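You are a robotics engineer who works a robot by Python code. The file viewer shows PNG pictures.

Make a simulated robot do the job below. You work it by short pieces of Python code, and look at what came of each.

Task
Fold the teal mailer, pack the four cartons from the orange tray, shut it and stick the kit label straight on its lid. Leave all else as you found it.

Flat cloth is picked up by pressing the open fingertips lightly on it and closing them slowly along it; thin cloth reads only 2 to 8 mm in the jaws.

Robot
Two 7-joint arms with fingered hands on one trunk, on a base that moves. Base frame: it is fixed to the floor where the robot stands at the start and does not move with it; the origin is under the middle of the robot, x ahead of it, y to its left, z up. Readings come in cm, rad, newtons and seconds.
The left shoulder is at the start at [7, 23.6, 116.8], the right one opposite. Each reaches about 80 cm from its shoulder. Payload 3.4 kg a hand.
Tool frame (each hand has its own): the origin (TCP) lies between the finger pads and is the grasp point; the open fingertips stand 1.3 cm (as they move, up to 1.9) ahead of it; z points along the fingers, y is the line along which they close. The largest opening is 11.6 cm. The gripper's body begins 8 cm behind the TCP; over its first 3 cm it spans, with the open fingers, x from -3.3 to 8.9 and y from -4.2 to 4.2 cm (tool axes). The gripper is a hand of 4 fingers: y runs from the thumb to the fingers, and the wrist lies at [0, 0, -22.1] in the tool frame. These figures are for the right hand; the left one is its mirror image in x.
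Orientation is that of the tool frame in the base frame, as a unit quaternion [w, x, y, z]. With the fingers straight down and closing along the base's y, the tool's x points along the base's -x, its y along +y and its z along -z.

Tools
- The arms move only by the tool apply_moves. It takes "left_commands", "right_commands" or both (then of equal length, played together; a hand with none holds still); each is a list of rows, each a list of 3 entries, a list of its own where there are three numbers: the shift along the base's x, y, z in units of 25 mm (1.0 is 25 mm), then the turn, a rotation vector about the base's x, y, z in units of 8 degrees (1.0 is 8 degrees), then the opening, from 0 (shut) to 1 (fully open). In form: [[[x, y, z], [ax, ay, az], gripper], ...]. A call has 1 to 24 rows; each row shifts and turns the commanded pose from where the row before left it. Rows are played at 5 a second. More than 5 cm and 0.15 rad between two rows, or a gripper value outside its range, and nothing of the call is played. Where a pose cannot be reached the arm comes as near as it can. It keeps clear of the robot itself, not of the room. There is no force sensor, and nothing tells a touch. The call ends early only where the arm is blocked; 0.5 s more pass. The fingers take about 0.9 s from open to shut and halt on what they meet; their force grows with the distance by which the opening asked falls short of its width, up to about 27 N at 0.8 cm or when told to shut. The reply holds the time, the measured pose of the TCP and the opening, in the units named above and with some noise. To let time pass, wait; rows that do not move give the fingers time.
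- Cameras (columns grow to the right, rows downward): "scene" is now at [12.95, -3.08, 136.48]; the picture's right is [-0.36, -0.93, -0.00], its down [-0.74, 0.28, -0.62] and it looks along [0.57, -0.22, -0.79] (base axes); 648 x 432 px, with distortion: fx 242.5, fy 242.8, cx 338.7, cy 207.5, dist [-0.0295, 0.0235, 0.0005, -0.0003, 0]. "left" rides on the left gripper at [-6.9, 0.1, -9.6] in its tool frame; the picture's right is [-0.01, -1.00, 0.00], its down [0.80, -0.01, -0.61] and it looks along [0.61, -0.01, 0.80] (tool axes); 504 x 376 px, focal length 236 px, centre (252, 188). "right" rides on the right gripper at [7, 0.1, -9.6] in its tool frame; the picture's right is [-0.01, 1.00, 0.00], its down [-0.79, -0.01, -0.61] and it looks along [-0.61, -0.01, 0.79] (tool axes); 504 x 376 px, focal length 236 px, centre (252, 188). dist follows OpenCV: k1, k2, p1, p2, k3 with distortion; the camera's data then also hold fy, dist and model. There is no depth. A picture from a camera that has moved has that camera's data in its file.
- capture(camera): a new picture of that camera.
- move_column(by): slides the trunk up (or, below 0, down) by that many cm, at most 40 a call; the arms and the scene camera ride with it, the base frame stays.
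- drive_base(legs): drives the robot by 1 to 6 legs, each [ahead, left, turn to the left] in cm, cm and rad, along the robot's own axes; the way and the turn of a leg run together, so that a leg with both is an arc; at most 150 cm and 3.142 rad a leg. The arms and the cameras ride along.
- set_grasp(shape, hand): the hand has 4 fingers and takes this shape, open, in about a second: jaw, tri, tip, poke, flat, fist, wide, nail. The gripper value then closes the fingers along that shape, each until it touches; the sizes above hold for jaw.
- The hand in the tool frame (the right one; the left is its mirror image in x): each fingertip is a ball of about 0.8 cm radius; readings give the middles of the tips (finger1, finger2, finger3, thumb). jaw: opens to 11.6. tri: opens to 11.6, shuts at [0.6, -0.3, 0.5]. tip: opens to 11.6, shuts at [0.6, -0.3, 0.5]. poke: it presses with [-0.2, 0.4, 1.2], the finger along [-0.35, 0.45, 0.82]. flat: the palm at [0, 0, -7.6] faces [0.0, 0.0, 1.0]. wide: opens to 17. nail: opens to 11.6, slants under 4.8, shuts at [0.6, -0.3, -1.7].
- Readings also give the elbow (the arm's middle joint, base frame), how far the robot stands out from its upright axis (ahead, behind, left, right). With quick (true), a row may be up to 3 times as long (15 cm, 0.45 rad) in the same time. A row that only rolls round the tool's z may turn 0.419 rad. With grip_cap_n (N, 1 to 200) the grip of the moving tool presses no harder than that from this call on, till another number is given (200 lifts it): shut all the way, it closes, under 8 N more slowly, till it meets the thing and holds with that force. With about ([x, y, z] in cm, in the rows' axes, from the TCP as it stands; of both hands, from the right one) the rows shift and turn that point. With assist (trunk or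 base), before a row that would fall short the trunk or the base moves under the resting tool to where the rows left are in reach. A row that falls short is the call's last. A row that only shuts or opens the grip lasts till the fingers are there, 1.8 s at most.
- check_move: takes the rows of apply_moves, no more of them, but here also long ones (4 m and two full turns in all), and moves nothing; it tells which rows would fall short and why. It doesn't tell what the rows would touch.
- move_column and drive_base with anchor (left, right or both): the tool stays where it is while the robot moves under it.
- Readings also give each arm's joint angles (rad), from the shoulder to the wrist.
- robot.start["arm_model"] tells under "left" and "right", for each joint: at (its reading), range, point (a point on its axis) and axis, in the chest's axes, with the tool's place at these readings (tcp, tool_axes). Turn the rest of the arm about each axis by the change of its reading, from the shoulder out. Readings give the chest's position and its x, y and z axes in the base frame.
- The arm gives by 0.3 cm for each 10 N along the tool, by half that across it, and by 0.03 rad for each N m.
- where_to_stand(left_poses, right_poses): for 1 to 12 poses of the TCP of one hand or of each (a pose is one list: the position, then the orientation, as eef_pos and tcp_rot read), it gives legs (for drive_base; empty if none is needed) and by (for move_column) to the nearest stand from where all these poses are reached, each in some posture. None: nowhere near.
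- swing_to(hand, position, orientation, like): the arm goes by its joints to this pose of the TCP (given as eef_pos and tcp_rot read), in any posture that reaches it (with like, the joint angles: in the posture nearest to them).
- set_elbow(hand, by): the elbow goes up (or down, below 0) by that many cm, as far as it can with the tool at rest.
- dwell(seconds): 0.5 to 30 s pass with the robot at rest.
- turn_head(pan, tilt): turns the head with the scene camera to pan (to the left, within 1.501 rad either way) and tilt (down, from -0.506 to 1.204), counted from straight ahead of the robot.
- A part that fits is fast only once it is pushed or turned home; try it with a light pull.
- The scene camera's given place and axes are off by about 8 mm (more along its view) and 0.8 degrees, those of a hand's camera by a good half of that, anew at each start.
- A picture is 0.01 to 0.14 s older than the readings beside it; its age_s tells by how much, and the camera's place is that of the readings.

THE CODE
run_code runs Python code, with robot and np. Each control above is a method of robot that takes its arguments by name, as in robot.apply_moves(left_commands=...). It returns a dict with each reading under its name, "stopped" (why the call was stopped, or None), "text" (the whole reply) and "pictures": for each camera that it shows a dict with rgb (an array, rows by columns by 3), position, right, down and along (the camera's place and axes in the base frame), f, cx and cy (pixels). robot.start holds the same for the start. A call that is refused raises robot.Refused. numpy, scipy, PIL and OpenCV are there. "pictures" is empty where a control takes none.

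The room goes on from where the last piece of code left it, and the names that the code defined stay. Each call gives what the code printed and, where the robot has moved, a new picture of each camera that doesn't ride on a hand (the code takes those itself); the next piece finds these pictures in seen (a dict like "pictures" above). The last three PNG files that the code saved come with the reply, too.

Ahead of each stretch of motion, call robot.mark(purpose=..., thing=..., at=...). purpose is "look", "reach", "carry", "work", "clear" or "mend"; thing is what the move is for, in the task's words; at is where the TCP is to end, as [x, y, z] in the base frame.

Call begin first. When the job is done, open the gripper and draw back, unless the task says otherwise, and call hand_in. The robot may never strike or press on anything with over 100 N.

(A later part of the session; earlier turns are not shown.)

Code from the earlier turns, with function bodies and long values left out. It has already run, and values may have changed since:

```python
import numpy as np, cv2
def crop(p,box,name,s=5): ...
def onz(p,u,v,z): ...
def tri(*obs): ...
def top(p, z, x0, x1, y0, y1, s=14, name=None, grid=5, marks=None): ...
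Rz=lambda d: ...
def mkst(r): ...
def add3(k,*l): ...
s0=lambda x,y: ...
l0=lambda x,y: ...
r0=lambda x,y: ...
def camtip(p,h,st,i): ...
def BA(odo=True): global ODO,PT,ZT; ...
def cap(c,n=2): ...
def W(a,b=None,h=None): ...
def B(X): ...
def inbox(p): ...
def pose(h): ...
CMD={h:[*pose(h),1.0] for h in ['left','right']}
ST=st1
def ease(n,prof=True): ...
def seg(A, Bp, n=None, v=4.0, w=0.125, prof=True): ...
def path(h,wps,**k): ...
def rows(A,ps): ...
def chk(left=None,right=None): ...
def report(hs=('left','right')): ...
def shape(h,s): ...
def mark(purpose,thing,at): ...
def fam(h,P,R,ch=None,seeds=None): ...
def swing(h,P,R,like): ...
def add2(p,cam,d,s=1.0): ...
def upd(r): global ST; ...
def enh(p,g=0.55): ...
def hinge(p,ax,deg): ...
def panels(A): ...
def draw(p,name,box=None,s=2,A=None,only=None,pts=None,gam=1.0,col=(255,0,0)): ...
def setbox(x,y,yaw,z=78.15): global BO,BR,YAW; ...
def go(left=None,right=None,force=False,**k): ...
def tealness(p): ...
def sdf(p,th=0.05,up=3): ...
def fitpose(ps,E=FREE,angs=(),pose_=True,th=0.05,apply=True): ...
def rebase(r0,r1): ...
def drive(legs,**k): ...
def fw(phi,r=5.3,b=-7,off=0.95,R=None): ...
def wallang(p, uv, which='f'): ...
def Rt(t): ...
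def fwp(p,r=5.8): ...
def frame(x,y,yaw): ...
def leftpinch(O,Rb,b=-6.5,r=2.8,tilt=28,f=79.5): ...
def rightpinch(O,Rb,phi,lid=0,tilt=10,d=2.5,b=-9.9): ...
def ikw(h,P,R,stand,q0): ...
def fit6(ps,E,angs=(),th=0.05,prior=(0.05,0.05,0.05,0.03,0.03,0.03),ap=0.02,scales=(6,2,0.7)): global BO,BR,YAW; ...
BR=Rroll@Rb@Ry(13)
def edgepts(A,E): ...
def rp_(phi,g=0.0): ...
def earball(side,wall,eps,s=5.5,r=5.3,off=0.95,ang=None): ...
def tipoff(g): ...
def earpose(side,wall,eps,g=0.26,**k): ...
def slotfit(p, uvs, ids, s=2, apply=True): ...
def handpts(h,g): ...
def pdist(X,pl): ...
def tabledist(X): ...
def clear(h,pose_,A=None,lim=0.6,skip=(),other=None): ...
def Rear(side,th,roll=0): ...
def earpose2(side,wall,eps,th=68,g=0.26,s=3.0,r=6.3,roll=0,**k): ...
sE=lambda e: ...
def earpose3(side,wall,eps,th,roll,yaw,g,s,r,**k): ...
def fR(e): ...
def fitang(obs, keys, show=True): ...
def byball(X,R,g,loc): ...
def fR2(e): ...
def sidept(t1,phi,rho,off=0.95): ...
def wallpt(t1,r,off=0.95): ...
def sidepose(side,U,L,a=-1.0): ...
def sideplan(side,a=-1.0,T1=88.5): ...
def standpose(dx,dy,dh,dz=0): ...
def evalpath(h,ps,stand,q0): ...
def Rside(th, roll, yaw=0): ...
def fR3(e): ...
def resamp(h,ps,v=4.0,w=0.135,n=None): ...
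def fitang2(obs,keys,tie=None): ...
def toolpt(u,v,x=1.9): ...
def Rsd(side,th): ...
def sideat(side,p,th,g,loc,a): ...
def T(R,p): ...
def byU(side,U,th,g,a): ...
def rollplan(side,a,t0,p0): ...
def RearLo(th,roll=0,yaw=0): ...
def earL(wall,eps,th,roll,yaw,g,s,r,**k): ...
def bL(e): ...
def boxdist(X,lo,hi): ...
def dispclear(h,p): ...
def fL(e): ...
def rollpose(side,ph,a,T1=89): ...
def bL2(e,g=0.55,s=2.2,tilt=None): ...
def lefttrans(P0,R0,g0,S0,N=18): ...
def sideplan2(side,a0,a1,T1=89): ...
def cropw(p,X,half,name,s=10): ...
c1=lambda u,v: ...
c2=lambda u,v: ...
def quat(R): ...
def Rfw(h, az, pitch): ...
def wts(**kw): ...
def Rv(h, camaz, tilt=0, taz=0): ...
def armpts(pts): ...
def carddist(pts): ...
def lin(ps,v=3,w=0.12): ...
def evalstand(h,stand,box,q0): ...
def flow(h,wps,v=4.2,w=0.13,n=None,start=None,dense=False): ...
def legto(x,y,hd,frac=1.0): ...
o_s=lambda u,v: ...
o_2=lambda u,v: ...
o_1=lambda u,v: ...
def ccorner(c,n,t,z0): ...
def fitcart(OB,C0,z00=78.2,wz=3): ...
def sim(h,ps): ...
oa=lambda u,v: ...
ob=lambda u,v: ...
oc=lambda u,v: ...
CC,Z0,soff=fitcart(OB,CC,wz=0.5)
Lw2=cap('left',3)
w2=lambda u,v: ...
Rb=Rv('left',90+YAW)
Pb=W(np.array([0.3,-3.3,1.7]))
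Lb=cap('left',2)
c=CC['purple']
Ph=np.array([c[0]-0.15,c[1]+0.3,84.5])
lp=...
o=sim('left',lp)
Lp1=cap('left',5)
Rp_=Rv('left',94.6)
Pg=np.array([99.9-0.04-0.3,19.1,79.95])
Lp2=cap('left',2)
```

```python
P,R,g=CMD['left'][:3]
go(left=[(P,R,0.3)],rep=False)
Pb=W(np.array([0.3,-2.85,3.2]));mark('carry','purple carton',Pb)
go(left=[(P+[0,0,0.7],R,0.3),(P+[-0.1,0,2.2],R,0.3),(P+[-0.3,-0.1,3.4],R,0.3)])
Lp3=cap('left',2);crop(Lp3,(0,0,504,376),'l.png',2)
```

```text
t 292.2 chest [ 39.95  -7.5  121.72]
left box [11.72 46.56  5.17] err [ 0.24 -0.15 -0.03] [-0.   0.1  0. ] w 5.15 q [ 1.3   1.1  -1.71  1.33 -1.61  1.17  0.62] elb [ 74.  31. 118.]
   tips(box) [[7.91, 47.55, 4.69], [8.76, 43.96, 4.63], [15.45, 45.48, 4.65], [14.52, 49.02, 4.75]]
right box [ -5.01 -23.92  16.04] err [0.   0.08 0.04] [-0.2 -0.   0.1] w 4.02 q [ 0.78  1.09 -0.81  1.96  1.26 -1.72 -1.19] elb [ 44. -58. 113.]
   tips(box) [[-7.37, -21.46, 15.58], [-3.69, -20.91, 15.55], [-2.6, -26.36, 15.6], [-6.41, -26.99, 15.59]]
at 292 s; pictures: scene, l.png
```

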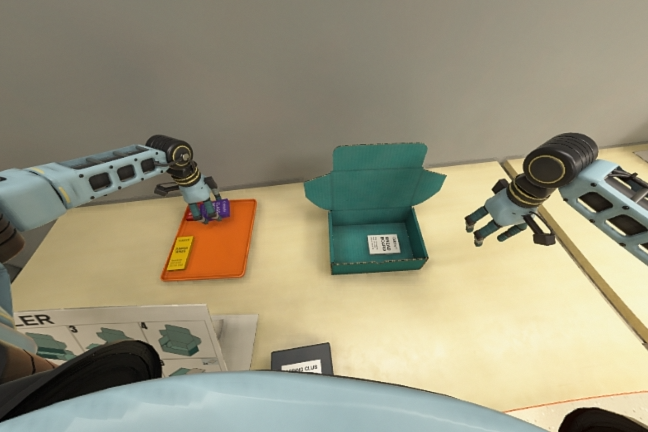

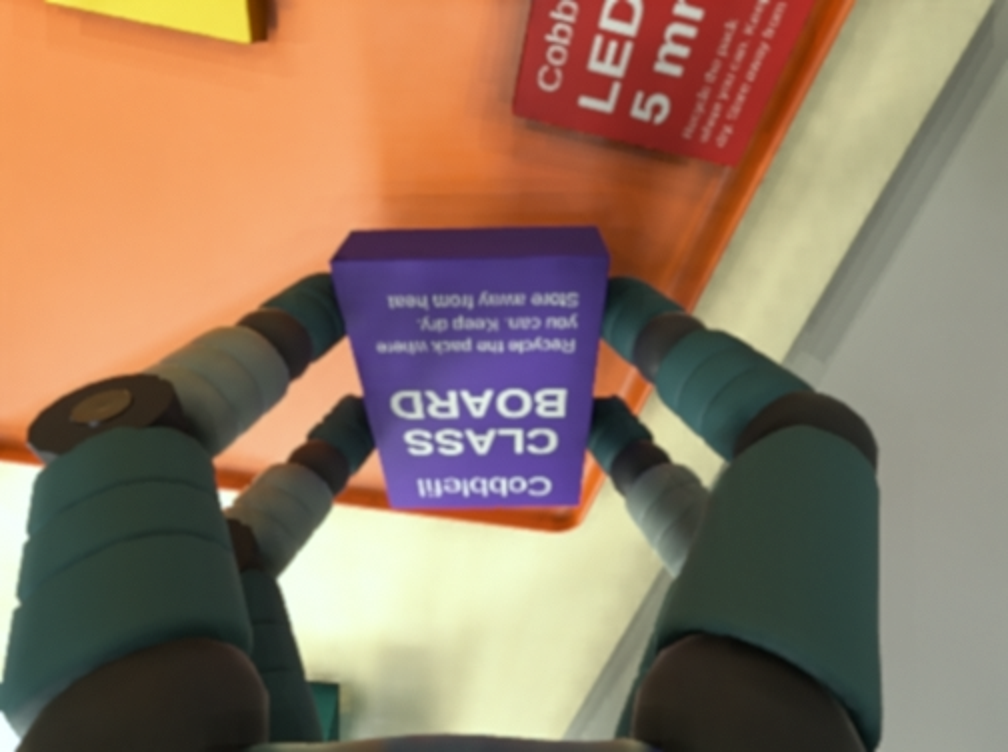

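```python
lp=flow('left',[(W(np.array([3,29,11.5])),Rv('left',88),0.3),(W(np.array([0,12,13])),Rb,0.3),(W(np.array([0.2,-1.2,11])),Rb,0.3),(Pb+[0,0,3],Rb,0.3),(Pb+[0,0,0.9],Rb,0.3)],v=4.4)
o=sim('left',lp);print(len(lp),min(carddist(x[3]) for x in o),max(x[1] for x in o),[clear('left',p,lim=1) for p in lp])
go(left=lp+[(Pb+[0,0,0.25],Rb,0.3),(Pb+[0,0,0.05],Rb,0.3),(Pb+[0,0,0.05],Rb,0.62)])
Lb=cap('left',2);crop(Lb,(0,0,504,376),'l.png',2)
```

```text
15 12.492925737049106 0.0002080324654339944 [[], [], [], [], [], [], [], [], [], [], [], [], [], [], []]
t 297.2 chest [ 39.89  -7.75 121.56]
left box [ 0.43 -2.91  3.26] err [ 0.12 -0.08  0.01] [ 0.1  0.1 -0.2] w 7.14 q [ 1.25 -0.09 -1.74  1.06 -1.79  1.29  1.36] elb [ 76.   0. 113.]
   tips(box) [[-3.94, -0.9, 2.8], [-3.95, -4.78, 2.75], [4.85, -4.77, 2.75], [4.9, -1.17, 2.81]]
right box [ -5.18 -24.04  15.98] err [-0.19 -0.01 -0.02] [-0.  -0.1  0.1] w 4.02 q [ 0.78  1.09 -0.81  1.96  1.26 -1.72 -1.19] elb [ 44. -58. 113.]
   tips(box) [[-7.53, -21.57, 15.52], [-3.85, -21.03, 15.5], [-2.77, -26.48, 15.53], [-6.58, -27.1, 15.52]]
at 297 s; pictures: scene, l.png
```

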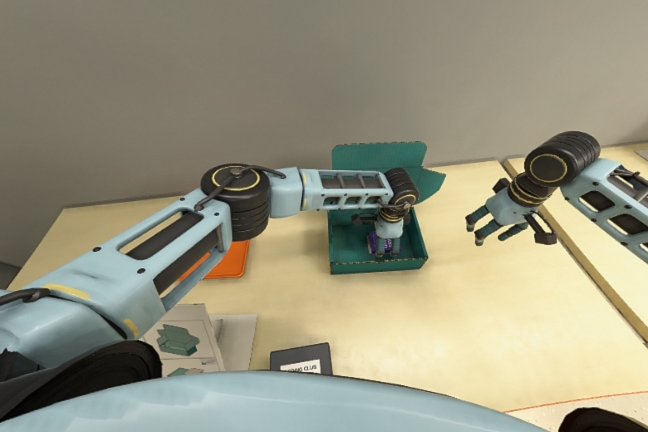

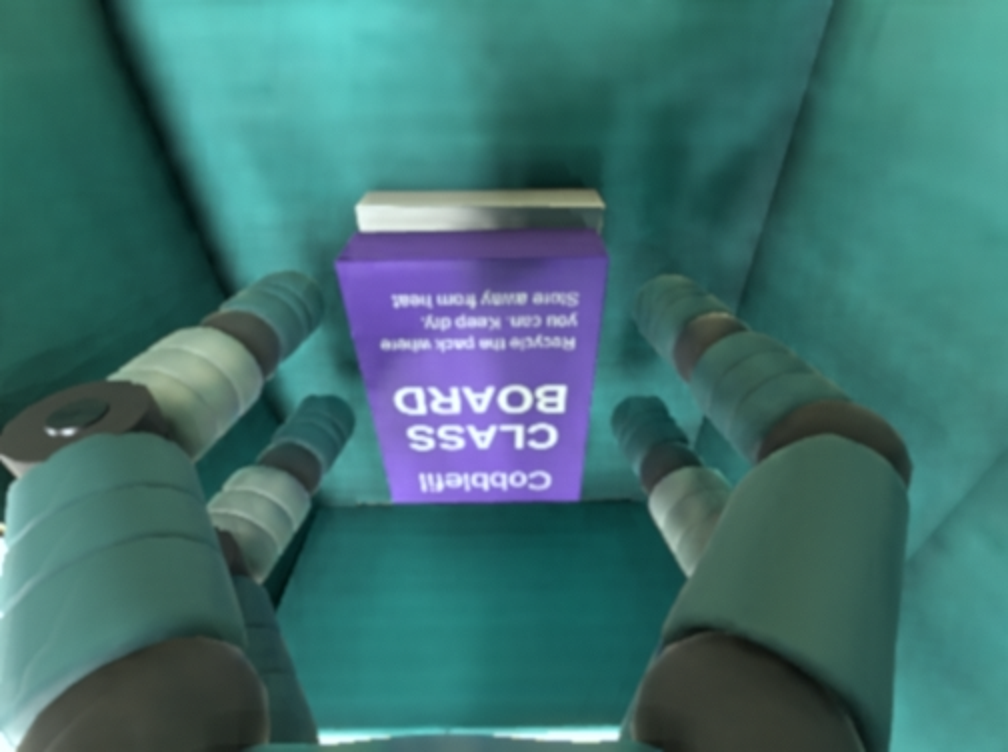

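```python
c=CC['yellow'];Ry_=Rv('left',90+c[2]);Ph=np.array([c[0]+0.1,c[1]-0.2,84.3])
lp=flow('left',[(Pb+[0,0,2.5],Rb,0.62),(W(np.array([0,-1.5,10.5])),Rb,0.62),(W(np.array([0,12,13])),Rb,0.62),(W(np.array([0,33,12])),Rb,0.9),(Ph+[-0.3,-2.5,2],Ry_,1.0),(Ph,Ry_,1.0)],v=4.6)
o=sim('left',lp+[(Ph-[0,0,4.7],Ry_)]);print(len(lp),[float(round(carddist(x[3]),1)) for x in o],max(x[1] for x in o),o[-1][3][3].round(1),[clear('left',p,lim=1) for p in lp])
mark('reach','yellow carton',Ph)
if min(carddist(x[3]) for x in o[:-1])>9:
    go(left=lp)
    Ly1=cap('left',5);crop(Ly1,(0,0,504,376),'l.png',2);top(Ly1,79.5,79,99,19,35,s=48,name='a.png',grid=2)
```

```text
15 [13.0, 14.2, 14.9, 15.2, 15.3, 15.4, 15.5, 15.4, 15.4, 14.8, 14.2, 13.5, 12.8, 11.9, 11.3, 9.9] 0.0001891011107400413 [ 65.8  37.3 119.1] [[], [], [], [], [], [], [], [], [], [], [], [], [], [], []]
t 301.4 chest [ 39.77  -7.63 121.77]
left box [ 0.11 53.58  6.15] err [ 0.11 -0.09 -0.  ] [ 0.2 -0.  -0.1] w 11.61 q [ 1.24  1.57 -1.72  1.76 -1.68  1.1   0.43] elb [ 64.  38. 121.]
   tips(box) [[-6.57, 55.15, 5.66], [-6.3, 51.33, 5.61], [6.8, 52.07, 5.68], [6.67, 55.75, 5.7]]
right box [ -5.05 -24.    16.01] err [-0.05  0.    0.01] [-0.2 -0.1  0.1] w 4.02 q [ 0.78  1.09 -0.81  1.96  1.26 -1.72 -1.19] elb [ 44. -58. 113.]
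   tips(box) [[-7.4, -21.54, 15.55], [-3.72, -20.99, 15.52], [-2.63, -26.44, 15.58], [-6.44, -27.07, 15.56]]
at 301 s; pictures: scene, l.png, a.png
```

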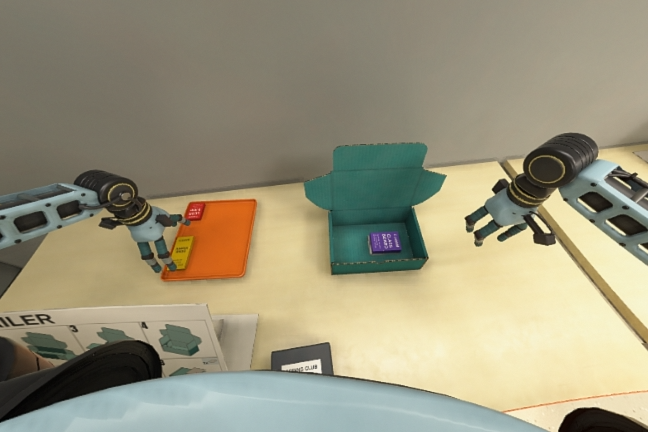

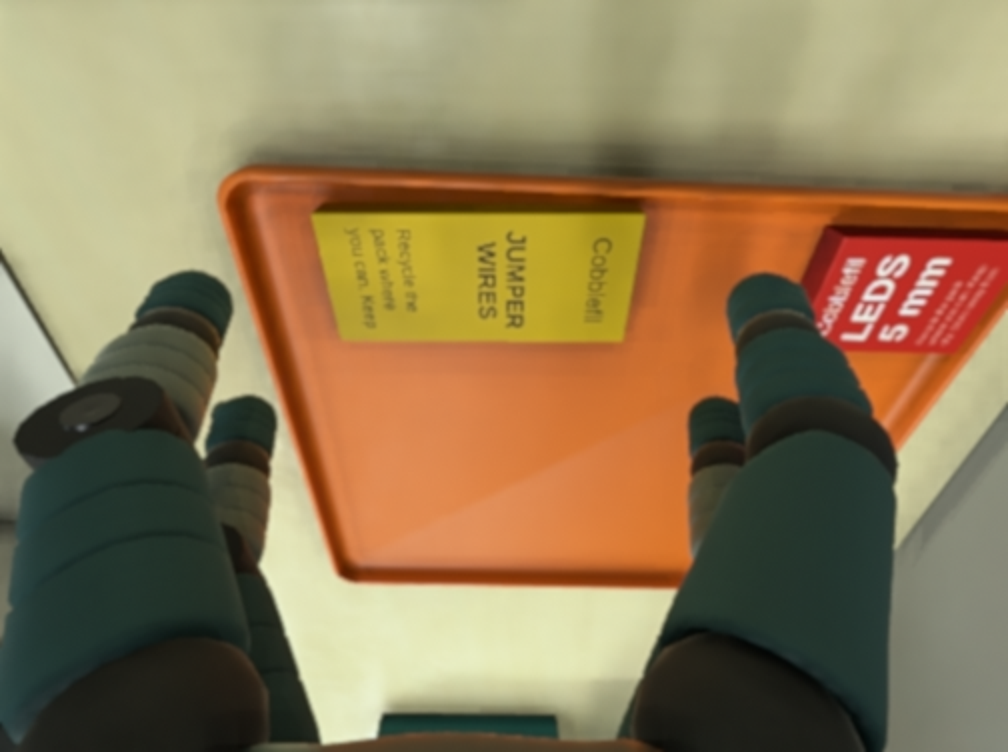

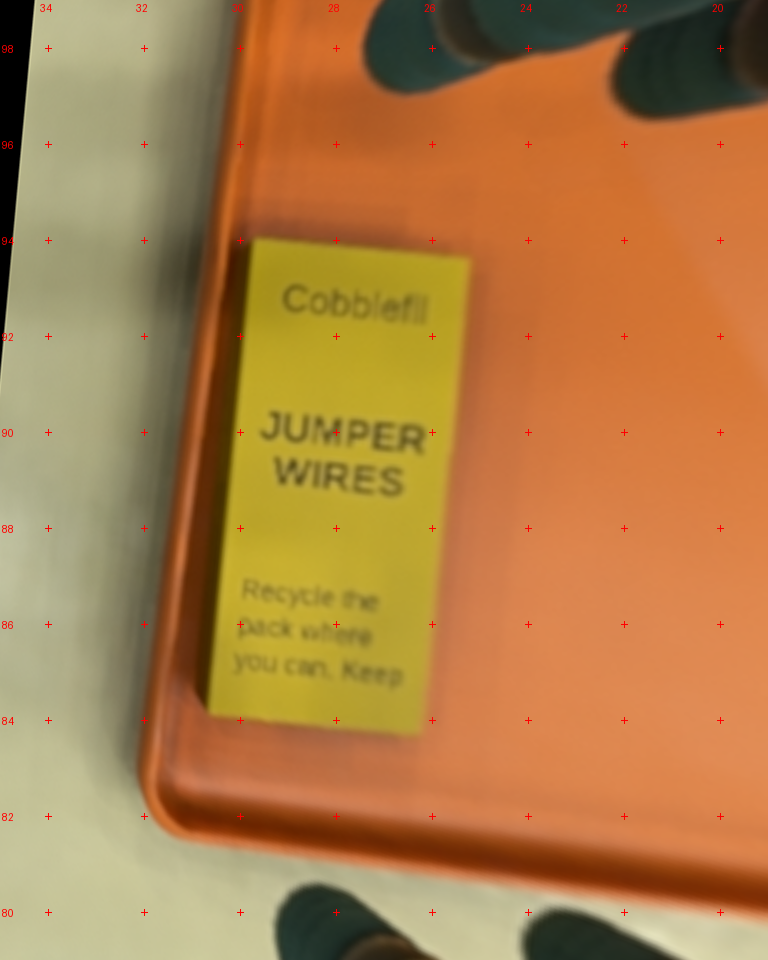

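```python
Ry_=Rv('left',84.4);Pg=np.array([88.86+0.3-0.12,27.8+0.08,79.6])
mark('reach','yellow carton',Pg)
go(left=flow('left',[(Pg+[0,0,1.5],Ry_,1.0),(Pg,Ry_,1.0)],v=2.2))
print(pose('left')[0],(pose('left')[0]+ST['left_tips']@pose('left')[1].T).round(2))
Ly2=cap('left',2);crop(Ly2,(0,0,504,376),'l.png',2)
```

```text
t 302.5 chest [ 39.76  -7.65 121.78]
left box [ 0.17 53.66  1.5 ] err [ 0.06 -0.32  0.05] [ 0.2 -0.   0.1] w 11.61 q [ 1.16  1.48 -1.77  1.66 -1.68  0.97  0.42] elb [ 66.  37. 119.]
   tips(box) [[-6.51, 55.24, 1.01], [-6.25, 51.42, 0.97], [6.85, 52.14, 1.03], [6.73, 55.82, 1.05]]
right box [ -5.07 -24.02  16.01] err [-0.07 -0.01  0.01] [-0.2 -0.1  0.1] w 4.02 q [ 0.78  1.09 -0.81  1.96  1.26 -1.72 -1.19] elb [ 44. -58. 113.]
   tips(box) [[-7.42, -21.55, 15.55], [-3.74, -21.0, 15.53], [-2.66, -26.46, 15.58], [-6.47, -27.08, 15.56]]
[89.1029868  27.56095448 79.64964063] [[82.73 30.1  79.16]
 [82.43 26.28 79.12]
 [95.49 25.08 79.18]
 [95.91 28.74 79.2 ]]
at 303 s; pictures: scene, l.png
```

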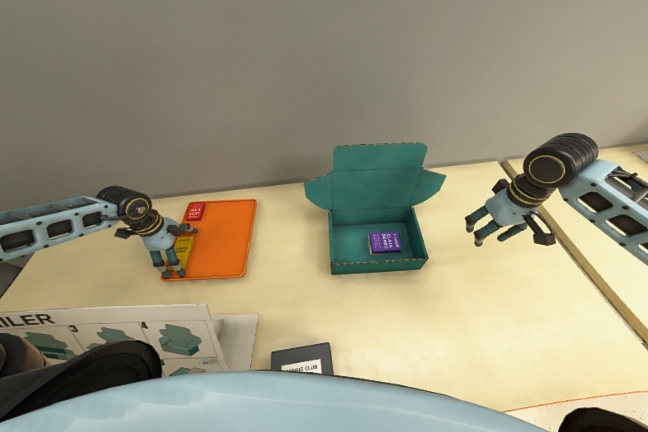

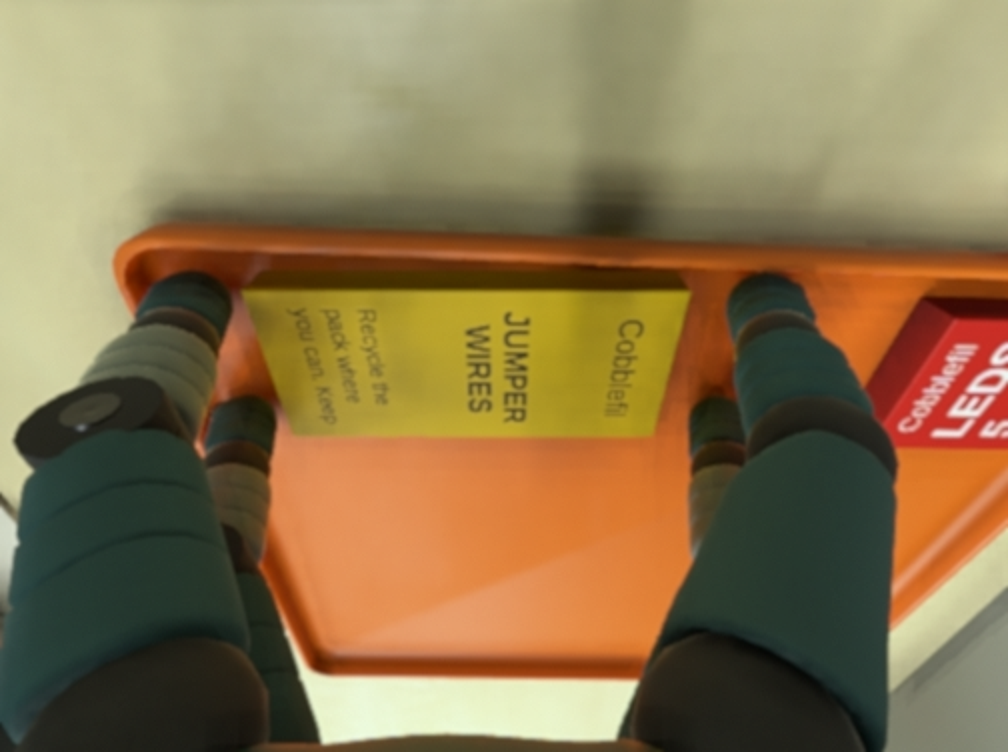

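```python
y1=lambda u,v:(Ly1,u/2-.5,v/2-.5);y2=lambda u,v:(Ly2,u/2-.5,v/2-.5)
for a,b in [((312,211),(242,289)),((645,213),(691,290)),((626,341),(654,436)),((342,340),(292,435))]: print(tri(y1(*a),y2(*b))[0].round(2),onz(*y2(*b),79.45).round(2))
P,R,g=CMD['left'][:3];P=P+[-0.1,0.3,0]
go(left=[(P,R,0.97),(P,R,0.7)])
print((pose('left')[0]+ST['left_tips']@pose('left')[1].T).round(2))
Pb=W(np.array([0.1,5.2,1.5]));mark('carry','yellow carton',Pb)
go(left=[(P+[0,0,0.7],R,0.7),(P+[0,-0.2,2.2],R,0.7),(P+[0,-0.6,3.4],R,0.7)])
Ly3=cap('left',2);crop(Ly3,(0,0,504,376),'l.png',2)
```

```text
[84.37 30.84 79.91] [84.09 30.62 79.45]
[93.9  29.84 79.79] [94.   29.63 79.45]
[93.65 25.25 79.57] [93.62 25.11 79.45]
[83.79 26.42 79.75] [83.55 26.17 79.45]
t 303.4 chest [ 39.59  -7.6  121.76]
left box [ 0.14 53.98  1.76] err [ 0.18 -0.3   0.31] [0.2 0.  0.2] w 11.15 q [ 1.16  1.48 -1.76  1.65 -1.67  0.98  0.41] elb [ 66.  37. 119.]
   tips(box) [[-5.37, 55.59, 1.0], [-5.37, 51.82, 1.02], [5.9, 52.39, 1.03], [5.62, 56.15, 1.11]]
right box [ -5.04 -24.02  16.05] err [-0.04 -0.02  0.05] [-0.2 -0.1  0.1] w 4.02 q [ 0.78  1.09 -0.81  1.96  1.26 -1.72 -1.19] elb [ 44. -58. 113.]
   tips(box) [[-7.39, -21.56, 15.59], [-3.71, -21.01, 15.56], [-2.62, -26.47, 15.61], [-6.43, -27.09, 15.59]]
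[[83.91 30.28 79.15]
 [83.36 26.54 79.17]
 [94.59 25.46 79.18]
 [94.86 29.23 79.26]]
t 304.5 chest [ 39.86  -7.43 121.78]
left box [ 0.09 53.62  4.86] err [ 0.08 -0.05  0.01] [ 0.2 -0.1  0.1] w 11.1 q [ 1.2   1.54 -1.71  1.74 -1.68  1.06  0.43] elb [ 64.  38. 120.]
   tips(box) [[-5.41, 55.23, 4.1], [-5.34, 51.43, 4.06], [5.86, 52.03, 4.14], [5.57, 55.79, 4.21]]
right box [ -5.03 -24.04  16.05] err [-0.04 -0.04  0.05] [-0.1  0.1  0.1] w 4.02 q [ 0.78  1.09 -0.81  1.96  1.26 -1.72 -1.19] elb [ 43. -58. 113.]
   tips(box) [[-7.38, -21.58, 15.59], [-3.7, -21.03, 15.56], [-2.62, -26.48, 15.6], [-6.43, -27.11, 15.6]]
at 304 s; pictures: scene, l.png
```

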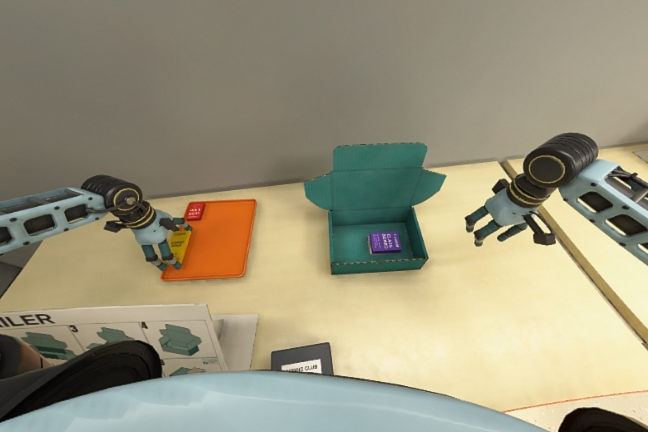

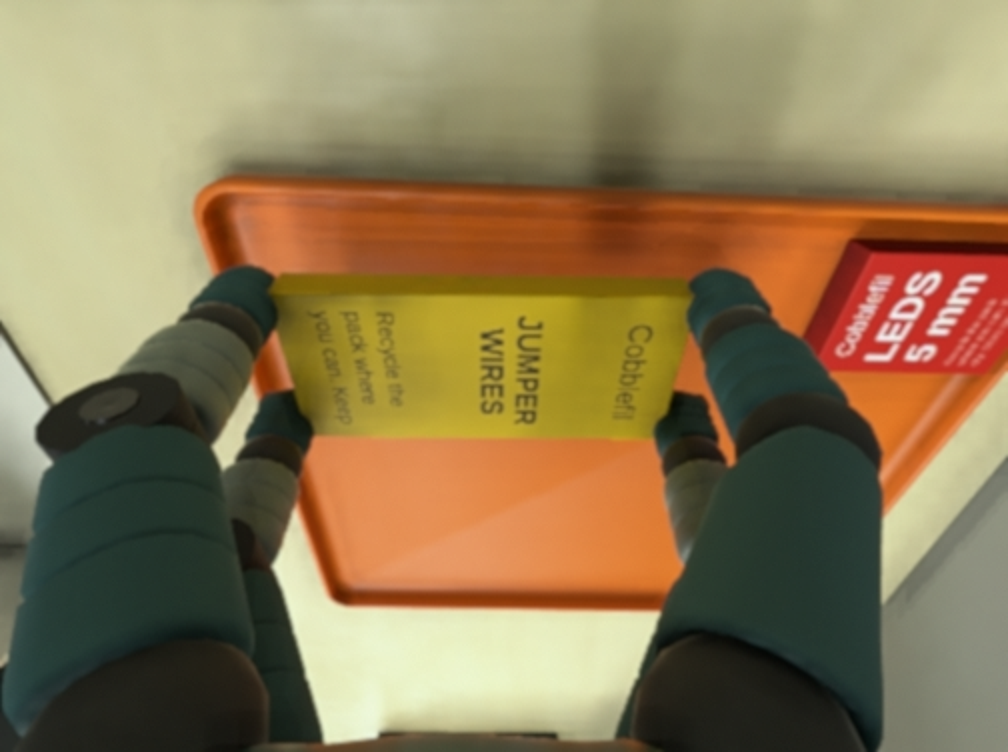

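```python
Pb=W(np.array([0.05,5.0,1.65]))
lp=flow('left',[(W(np.array([-0.5,40,11])),Rb,0.7),(W(np.array([-0.5,18,12.8])),Rb,0.7),(W(np.array([0,6.3,10.8])),Rb,0.7),(Pb+[0,0,5],Rb,0.7),(Pb+[0,0,0.9],Rb,0.7)],v=4.4)
o=sim('left',lp);print(len(lp),[float(round(carddist(x[3]),1)) for x in o],o[-1][3][3].round(1),max(x[1] for x in o),[clear('left',(p[0],p[1],0.84),lim=0.8) for p in lp])
if min(carddist(x[3]) for x in o)>9:
    go(left=lp+[(Pb+[0,0,0.25],Rb,0.7),(Pb,Rb,0.7),(Pb,Rb,0.92)])
    Lb=cap('left',2);crop(Lb,(0,0,504,376),'l.png',2)
```

```text
15 [11.4, 12.3, 13.0, 13.6, 14.0, 14.3, 14.5, 14.6, 14.5, 14.6, 14.4, 14.1, 13.3, 12.2, 11.6] [ 78.3   8.5 111.4] 0.00011651711035509097 [[], [], [], [], [], [], [], [], [], [], [], [], [], [], []]
t 308.1 chest [ 39.91  -7.74 121.53]
left box [0.12 4.6  1.61] err [ 0.01 -0.4  -0.04] [ 0. -0.  0.] w 11.09 q [ 1.18  0.2  -1.69  1.38 -1.92  1.31  1.4 ] elb [ 78.   9. 111.]
   tips(box) [[-5.29, 6.49, 0.83], [-5.41, 2.69, 0.81], [5.8, 2.71, 0.89], [5.71, 6.48, 0.95]]
right box [ -5.13 -24.21  16.04] err [-0.16 -0.19  0.04] [-0.1 -0.1  0.2] w 4.02 q [ 0.78  1.09 -0.81  1.96  1.26 -1.72 -1.19] elb [ 43. -58. 113.]
   tips(box) [[-7.49, -21.75, 15.58], [-3.81, -21.19, 15.55], [-2.72, -26.64, 15.59], [-6.52, -27.27, 15.58]]
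at 308 s; pictures: scene, l.png
```

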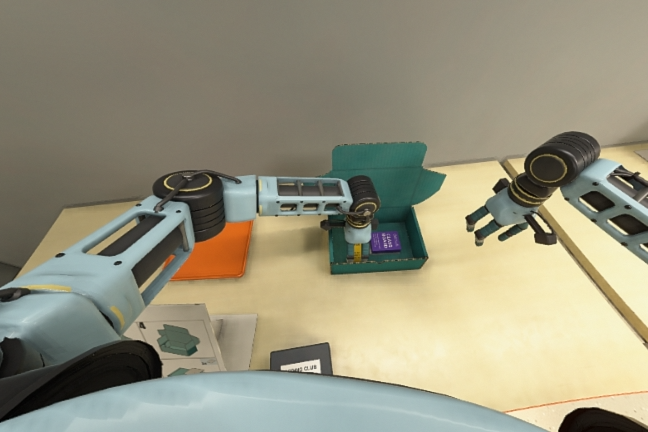

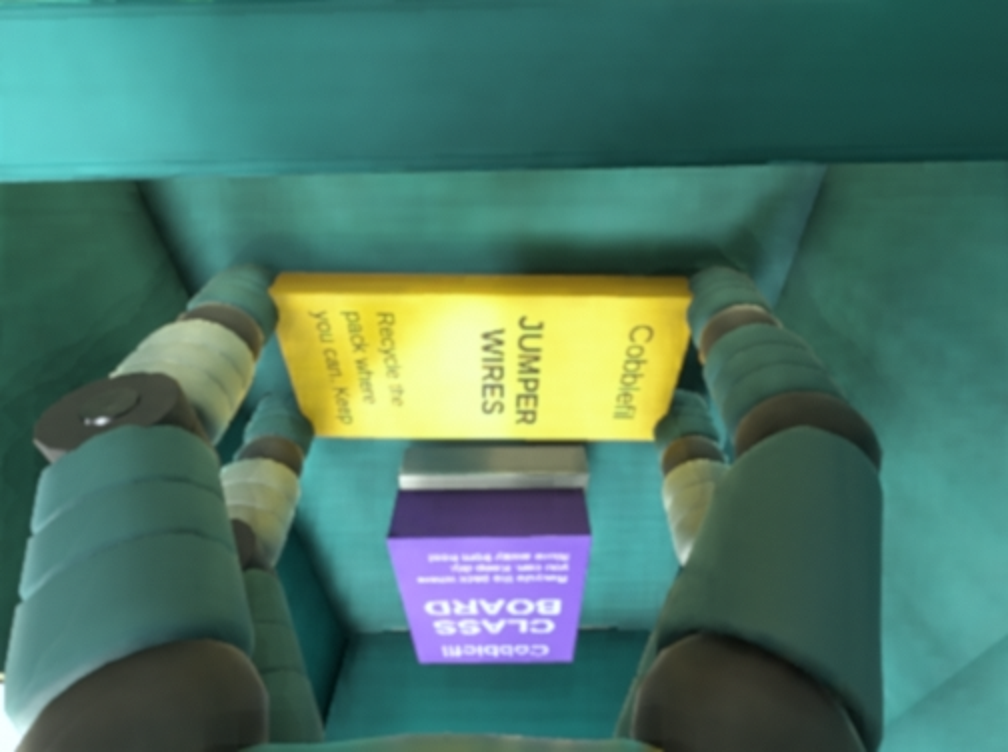

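```python
P,R,g=CMD['left'][:3];P=P+BR@np.array([-0.1,0,0.05])
mark('clear','yellow carton',P+[0,0,10])
go(left=[(P,R,1.0)])
Lb=cap('left',2);crop(Lb,(0,0,504,376),'l.png',2)
```

```text
t 308.8 chest [ 39.91  -7.74 121.52]
left box [0.07 4.71 1.56] err [ 0.08 -0.31 -0.14] [0.1 0.  0. ] w 11.35 q [ 1.18  0.21 -1.69  1.38 -1.92  1.31  1.4 ] elb [ 78.   8. 111.]
   tips(box) [[-5.65, 6.67, 0.79], [-5.6, 2.79, 0.85], [5.85, 2.81, 0.92], [5.87, 6.52, 0.93]]
right box [ -5.12 -24.2   16.03] err [-0.15 -0.18  0.03] [-0.1 -0.1  0.2] w 4.02 q [ 0.78  1.09 -0.81  1.96  1.26 -1.72 -1.19] elb [ 43. -58. 113.]
   tips(box) [[-7.48, -21.74, 15.57], [-3.8, -21.19, 15.54], [-2.71, -26.64, 15.58], [-6.52, -27.27, 15.57]]
at 309 s; pictures: scene, l.png
```

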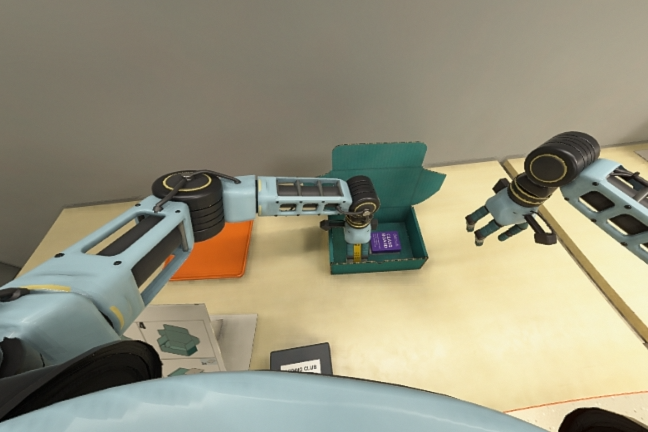

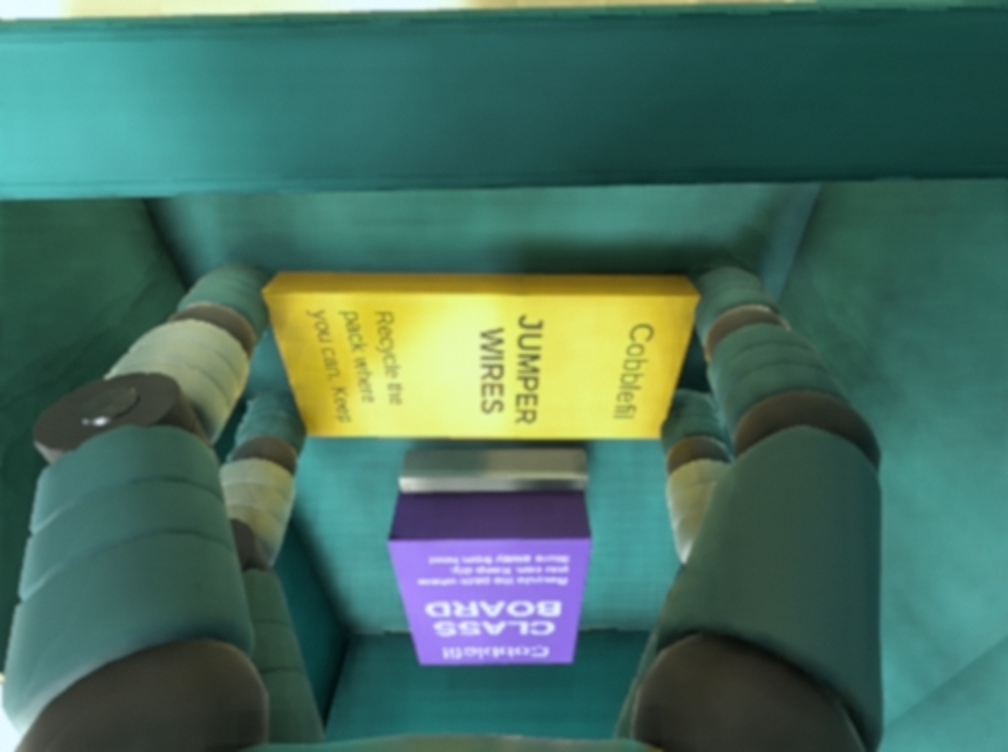

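```python
P,R,g=CMD['left'][:3]
go(left=[(P+[0,0,0.4],R,1.0),(P+[0,0,0.8],R,1.0),(P+[0,0,1.6],R,1.0)])
Lb=cap('left',2);crop(Lb,(0,0,504,376),'l.png',2)
```

```text
t 310.5 chest [ 39.92  -7.74 121.52]
left box [0.1  4.76 3.2 ] err [ 0.11 -0.26 -0.1 ] [-0.  -0.  -0.1] w 11.59 q [ 1.2   0.22 -1.68  1.43 -1.91  1.34  1.41] elb [ 79.   9. 111.]
   tips(box) [[-6.51, 6.59, 2.7], [-6.52, 2.78, 2.68], [6.74, 2.91, 2.74], [6.74, 6.68, 2.67]]
right box [ -5.12 -24.2   16.02] err [-0.14 -0.18  0.02] [-0.1 -0.1  0.2] w 4.02 q [ 0.78  1.09 -0.81  1.96  1.26 -1.72 -1.19] elb [ 43. -58. 113.]
   tips(box) [[-7.47, -21.74, 15.57], [-3.79, -21.19, 15.54], [-2.7, -26.64, 15.58], [-6.51, -27.27, 15.57]]
at 310 s; pictures: scene, l.png
```

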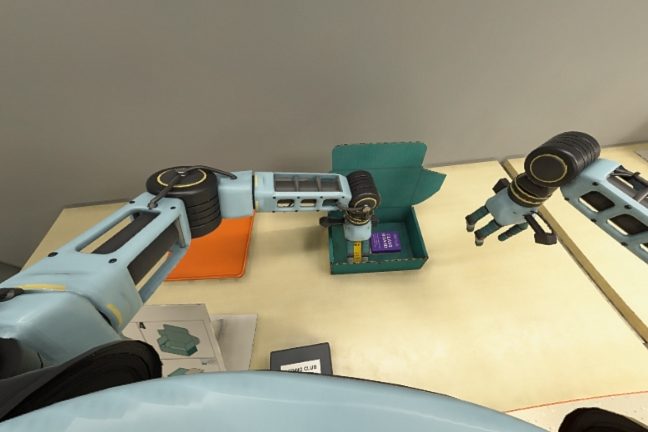

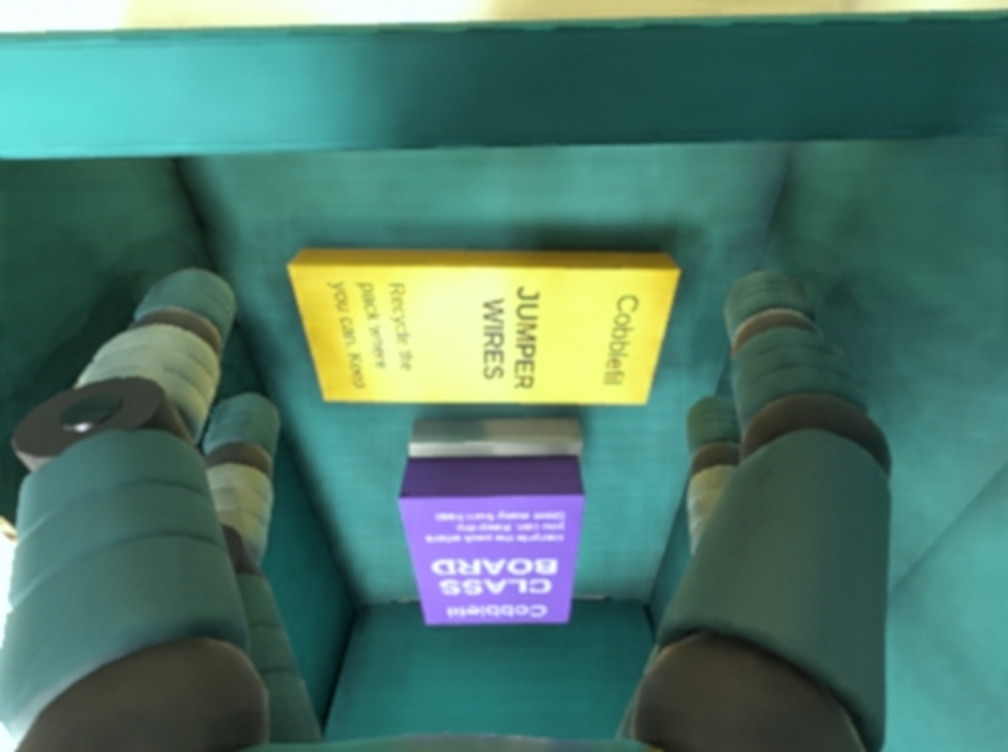

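```python
c=CC['red'];Rr_=Rv('left',90+c[2]);Ph=np.array([c[0]-0.4,c[1]-0.1,84.3])
P,R,g=CMD['left'][:3]
lp=flow('left',[(P+[0,0,2],Rb,0.85),(W(np.array([0,6,10.5])),Rb,0.65),(W(np.array([0,17,13])),Rb,0.6),(W(np.array([4,34,11.5])),Rb,0.6),(Ph+[-1,-2.2,2],Rr_,0.6),(Ph,Rr_,0.6)],v=4.6)
o=sim('left',lp+[(Ph-[0,0,4.7],Rr_)]);print(len(lp),[float(round(carddist(x[3]),1)) for x in o],max(x[1] for x in o),o[-1][0].round(2),[clear('left',p,lim=0.6) for p in lp])
mark('reach','red carton',Ph)
if min(carddist(x[3]) for x in o[:-1])>9:
    go(left=lp)
    Lr1=cap('left',5);crop(Lr1,(0,0,504,376),'l.png',2);top(Lr1,79.7,96,110,19,33,s=64,name='a.png',grid=1)
```

```text
15 [12.2, 13.3, 13.9, 14.2, 14.3, 14.3, 14.3, 14.3, 14.3, 14.2, 14.1, 14.1, 13.8, 13.4, 13.0, 11.4] 0.00024344136369182666 [ 1.14  0.98 -1.57  0.89 -1.53  1.15  0.09] [[], [], [], [], [], [], [], [], [], [], [], [], [], [], []]
t 314.6 chest [ 40.    -7.57 121.95]
left box [13.81 53.74  5.94] err [ 0.09 -0.11 -0.21] [ 0.3 -0.1 -0. ] w 6.93 q [ 1.21  1.07 -1.54  1.04 -1.58  1.23  0.16] elb [ 74.  30. 116.]
   tips(box) [[9.52, 55.53, 5.51], [9.62, 51.73, 5.5], [18.2, 51.99, 5.43], [17.99, 55.78, 5.43]]
right box [ -5.05 -24.01  16.05] err [-0.05 -0.    0.05] [-0.2 -0.1  0.1] w 4.02 q [ 0.77  1.09 -0.81  1.96  1.25 -1.71 -1.19] elb [ 43. -58. 113.]
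   tips(box) [[-7.4, -21.54, 15.59], [-3.72, -21.0, 15.56], [-2.63, -26.45, 15.61], [-6.44, -27.07, 15.6]]
at 315 s; pictures: scene, l.png, a.png
```

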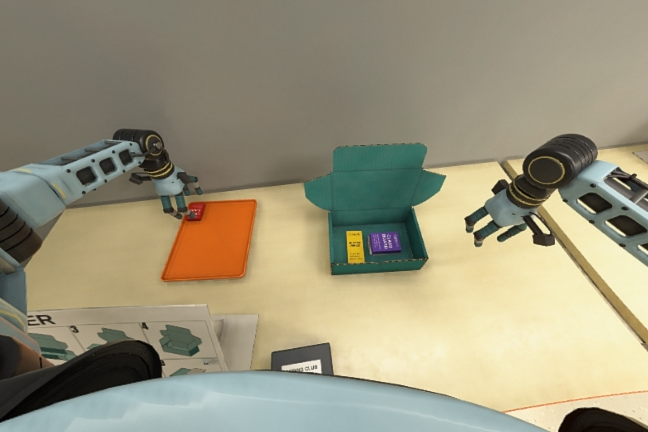

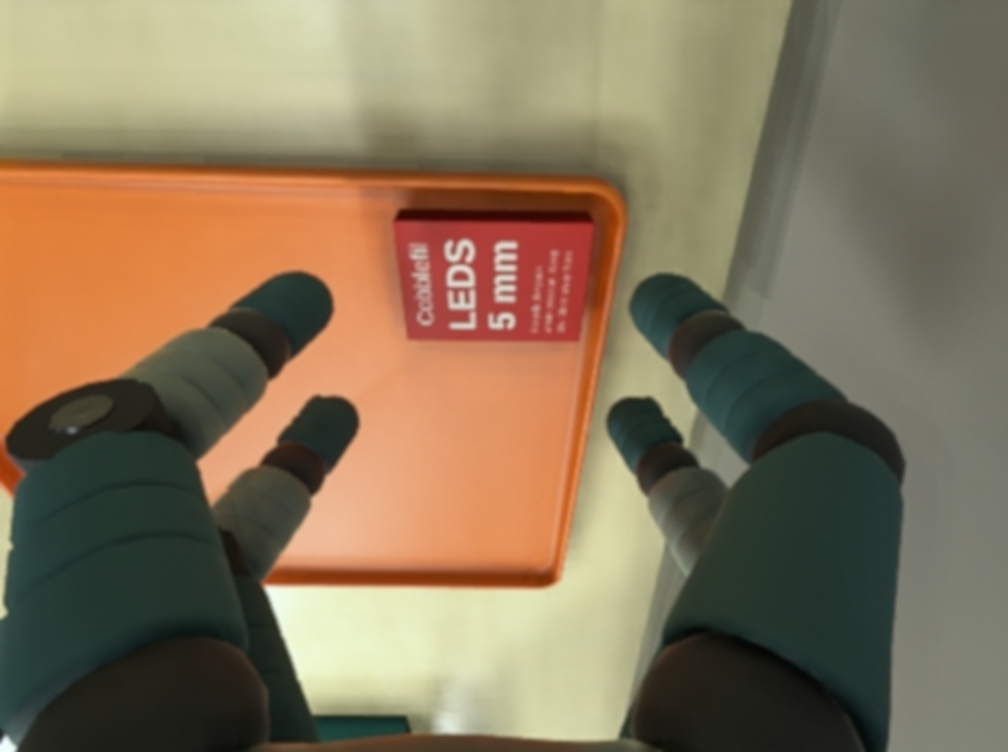

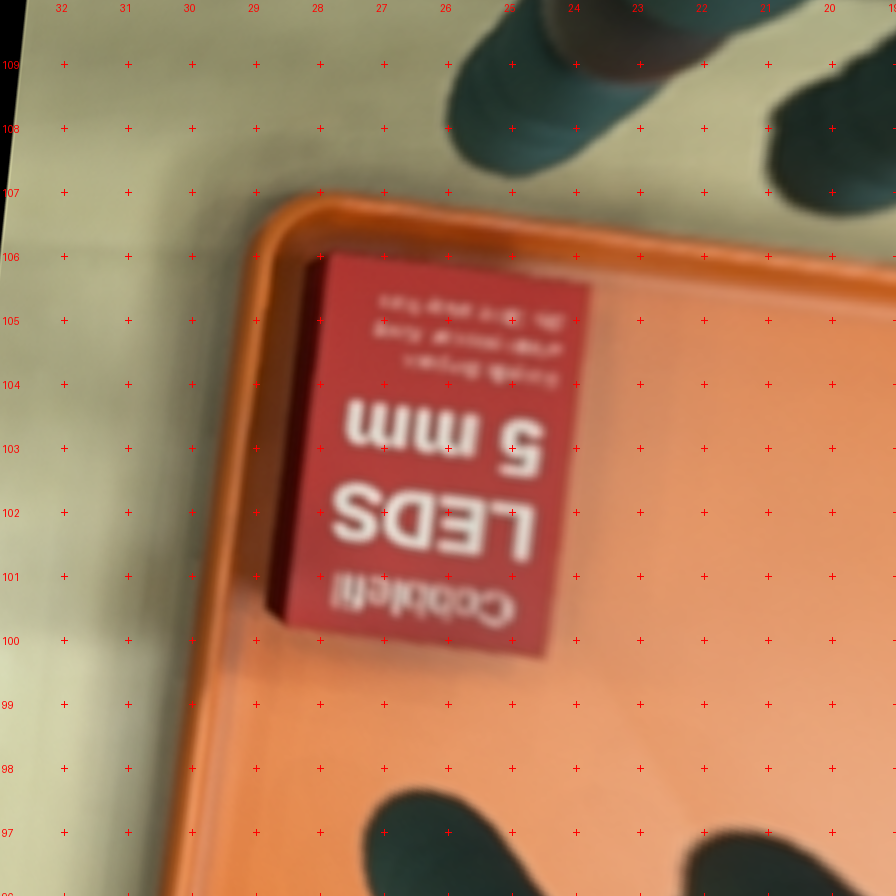

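```python
r1=lambda u,v:(Lr1,u/2-.5,v/2-.5);p2=lambda u,v:(Lp2,u/2-.5,v/2-.5)
print('FR',tri(r1(578,341),p2(787,213),w2(417,681),oa(527,632))[0].round(2))
print('NR',tri(r1(408,339),p2(502,149),w2(470,628),oa(702,438))[0].round(2))
print('NL',tri(r1(394,220),w2(555,650),oa(935,517))[0].round(2))
print('NL bottom',tri(r1(402,209),w2(553,627),oa(928,460))[0].round(2))
for z in (78.9,79.2,79.5,79.8):
    A=np.array([onz(*r1(627,220),z),onz(*r1(562,570),z)]);Bq=np.array([onz(*oa(700,702),z),onz(*oa(30,500),z)])
    f=lambda L,y:L[0,0]+(L[1,0]-L[0,0])*(y-L[0,1])/(L[1,1]-L[0,1])
    print(z,round(f(A,24),2),round(f(Bq,24),2))
crop(Lr1,(185,75,325,185),'a.png',8);crop(Lw2,(190,290,300,360),'b.png',10)
```

```text
FR [105.69  23.55  79.59]
NR [99.79 24.23 79.47]
NL [100.27  28.39  79.51]
NL bottom [100.32  28.39  78.46]
78.9 106.71 107.62
79.2 106.63 107.1
79.5 106.54 106.59
79.8 106.46 106.08
at 315 s; pictures: a.png, b.png
```

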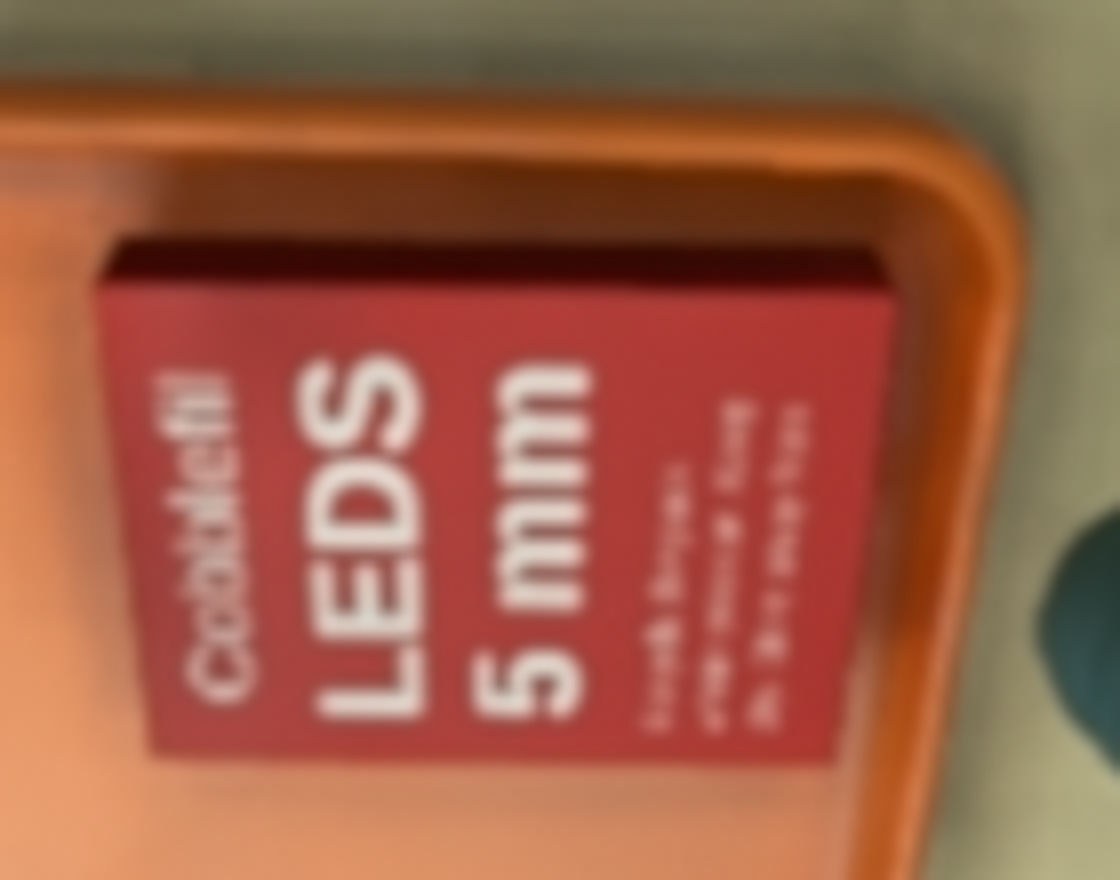

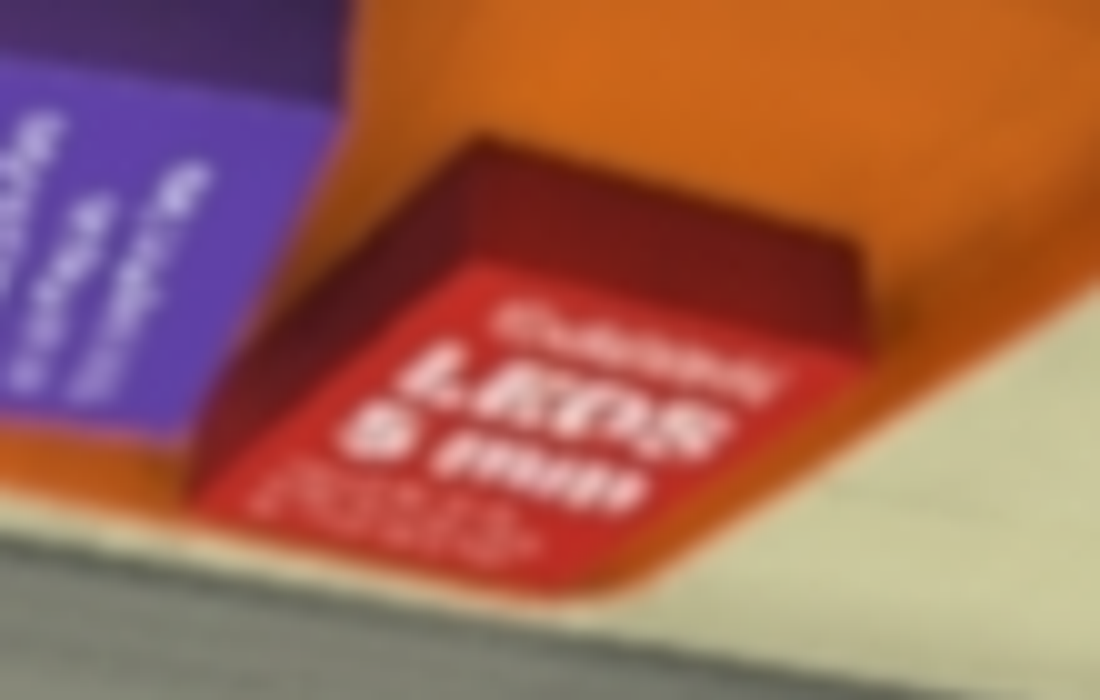

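```python
Rr_=Rv('left',83.3);ex=Rz(-6.7)[:,0];ey=Rz(-6.7)[:,1];Cr=np.array([102.95,26.05,0])
P0=Cr+ex*(2.92-0.9-4.3)+ey*0.1+[0,0,80.6]
mark('work','red carton',P0-2.0*ex-1.0*ey)
go(left=flow('left',[(P0+[0,0,1.2],Rr_,0.6),(P0,Rr_,0.6)],v=2.0))
print((pose('left')[0]+ST['left_tips']@pose('left')[1].T).round(2))
Lr2=cap('left',2);crop(Lr2,(0,0,504,376),'l.png',2)
```

```text
t 315.9 chest [ 39.69  -7.63 122.09]
left box [11.94 54.2   2.58] err [ 0.13 -0.04  0.13] [ 0.3 -0.6  0.1] w 6.89 q [ 1.13  1.1  -1.56  1.08 -1.58  1.13  0.16] elb [ 73.  31. 116.]
   tips(box) [[7.67, 56.03, 2.12], [7.74, 52.23, 2.11], [16.24, 52.47, 2.25], [16.27, 56.25, 2.23]]
right box [ -5.2  -24.04  16.06] err [-0.2  -0.01  0.06] [-0.1 -0.2  0.1] w 4.02 q [ 0.77  1.09 -0.82  1.96  1.25 -1.71 -1.19] elb [ 44. -58. 113.]
   tips(box) [[-7.55, -21.57, 15.59], [-3.87, -21.03, 15.58], [-2.79, -26.48, 15.62], [-6.6, -27.1, 15.6]]
[[ 96.87  28.81  80.27]
 [ 96.38  25.04  80.26]
 [104.83  24.03  80.4 ]
 [105.42  27.77  80.38]]
at 316 s; pictures: scene, l.png
```

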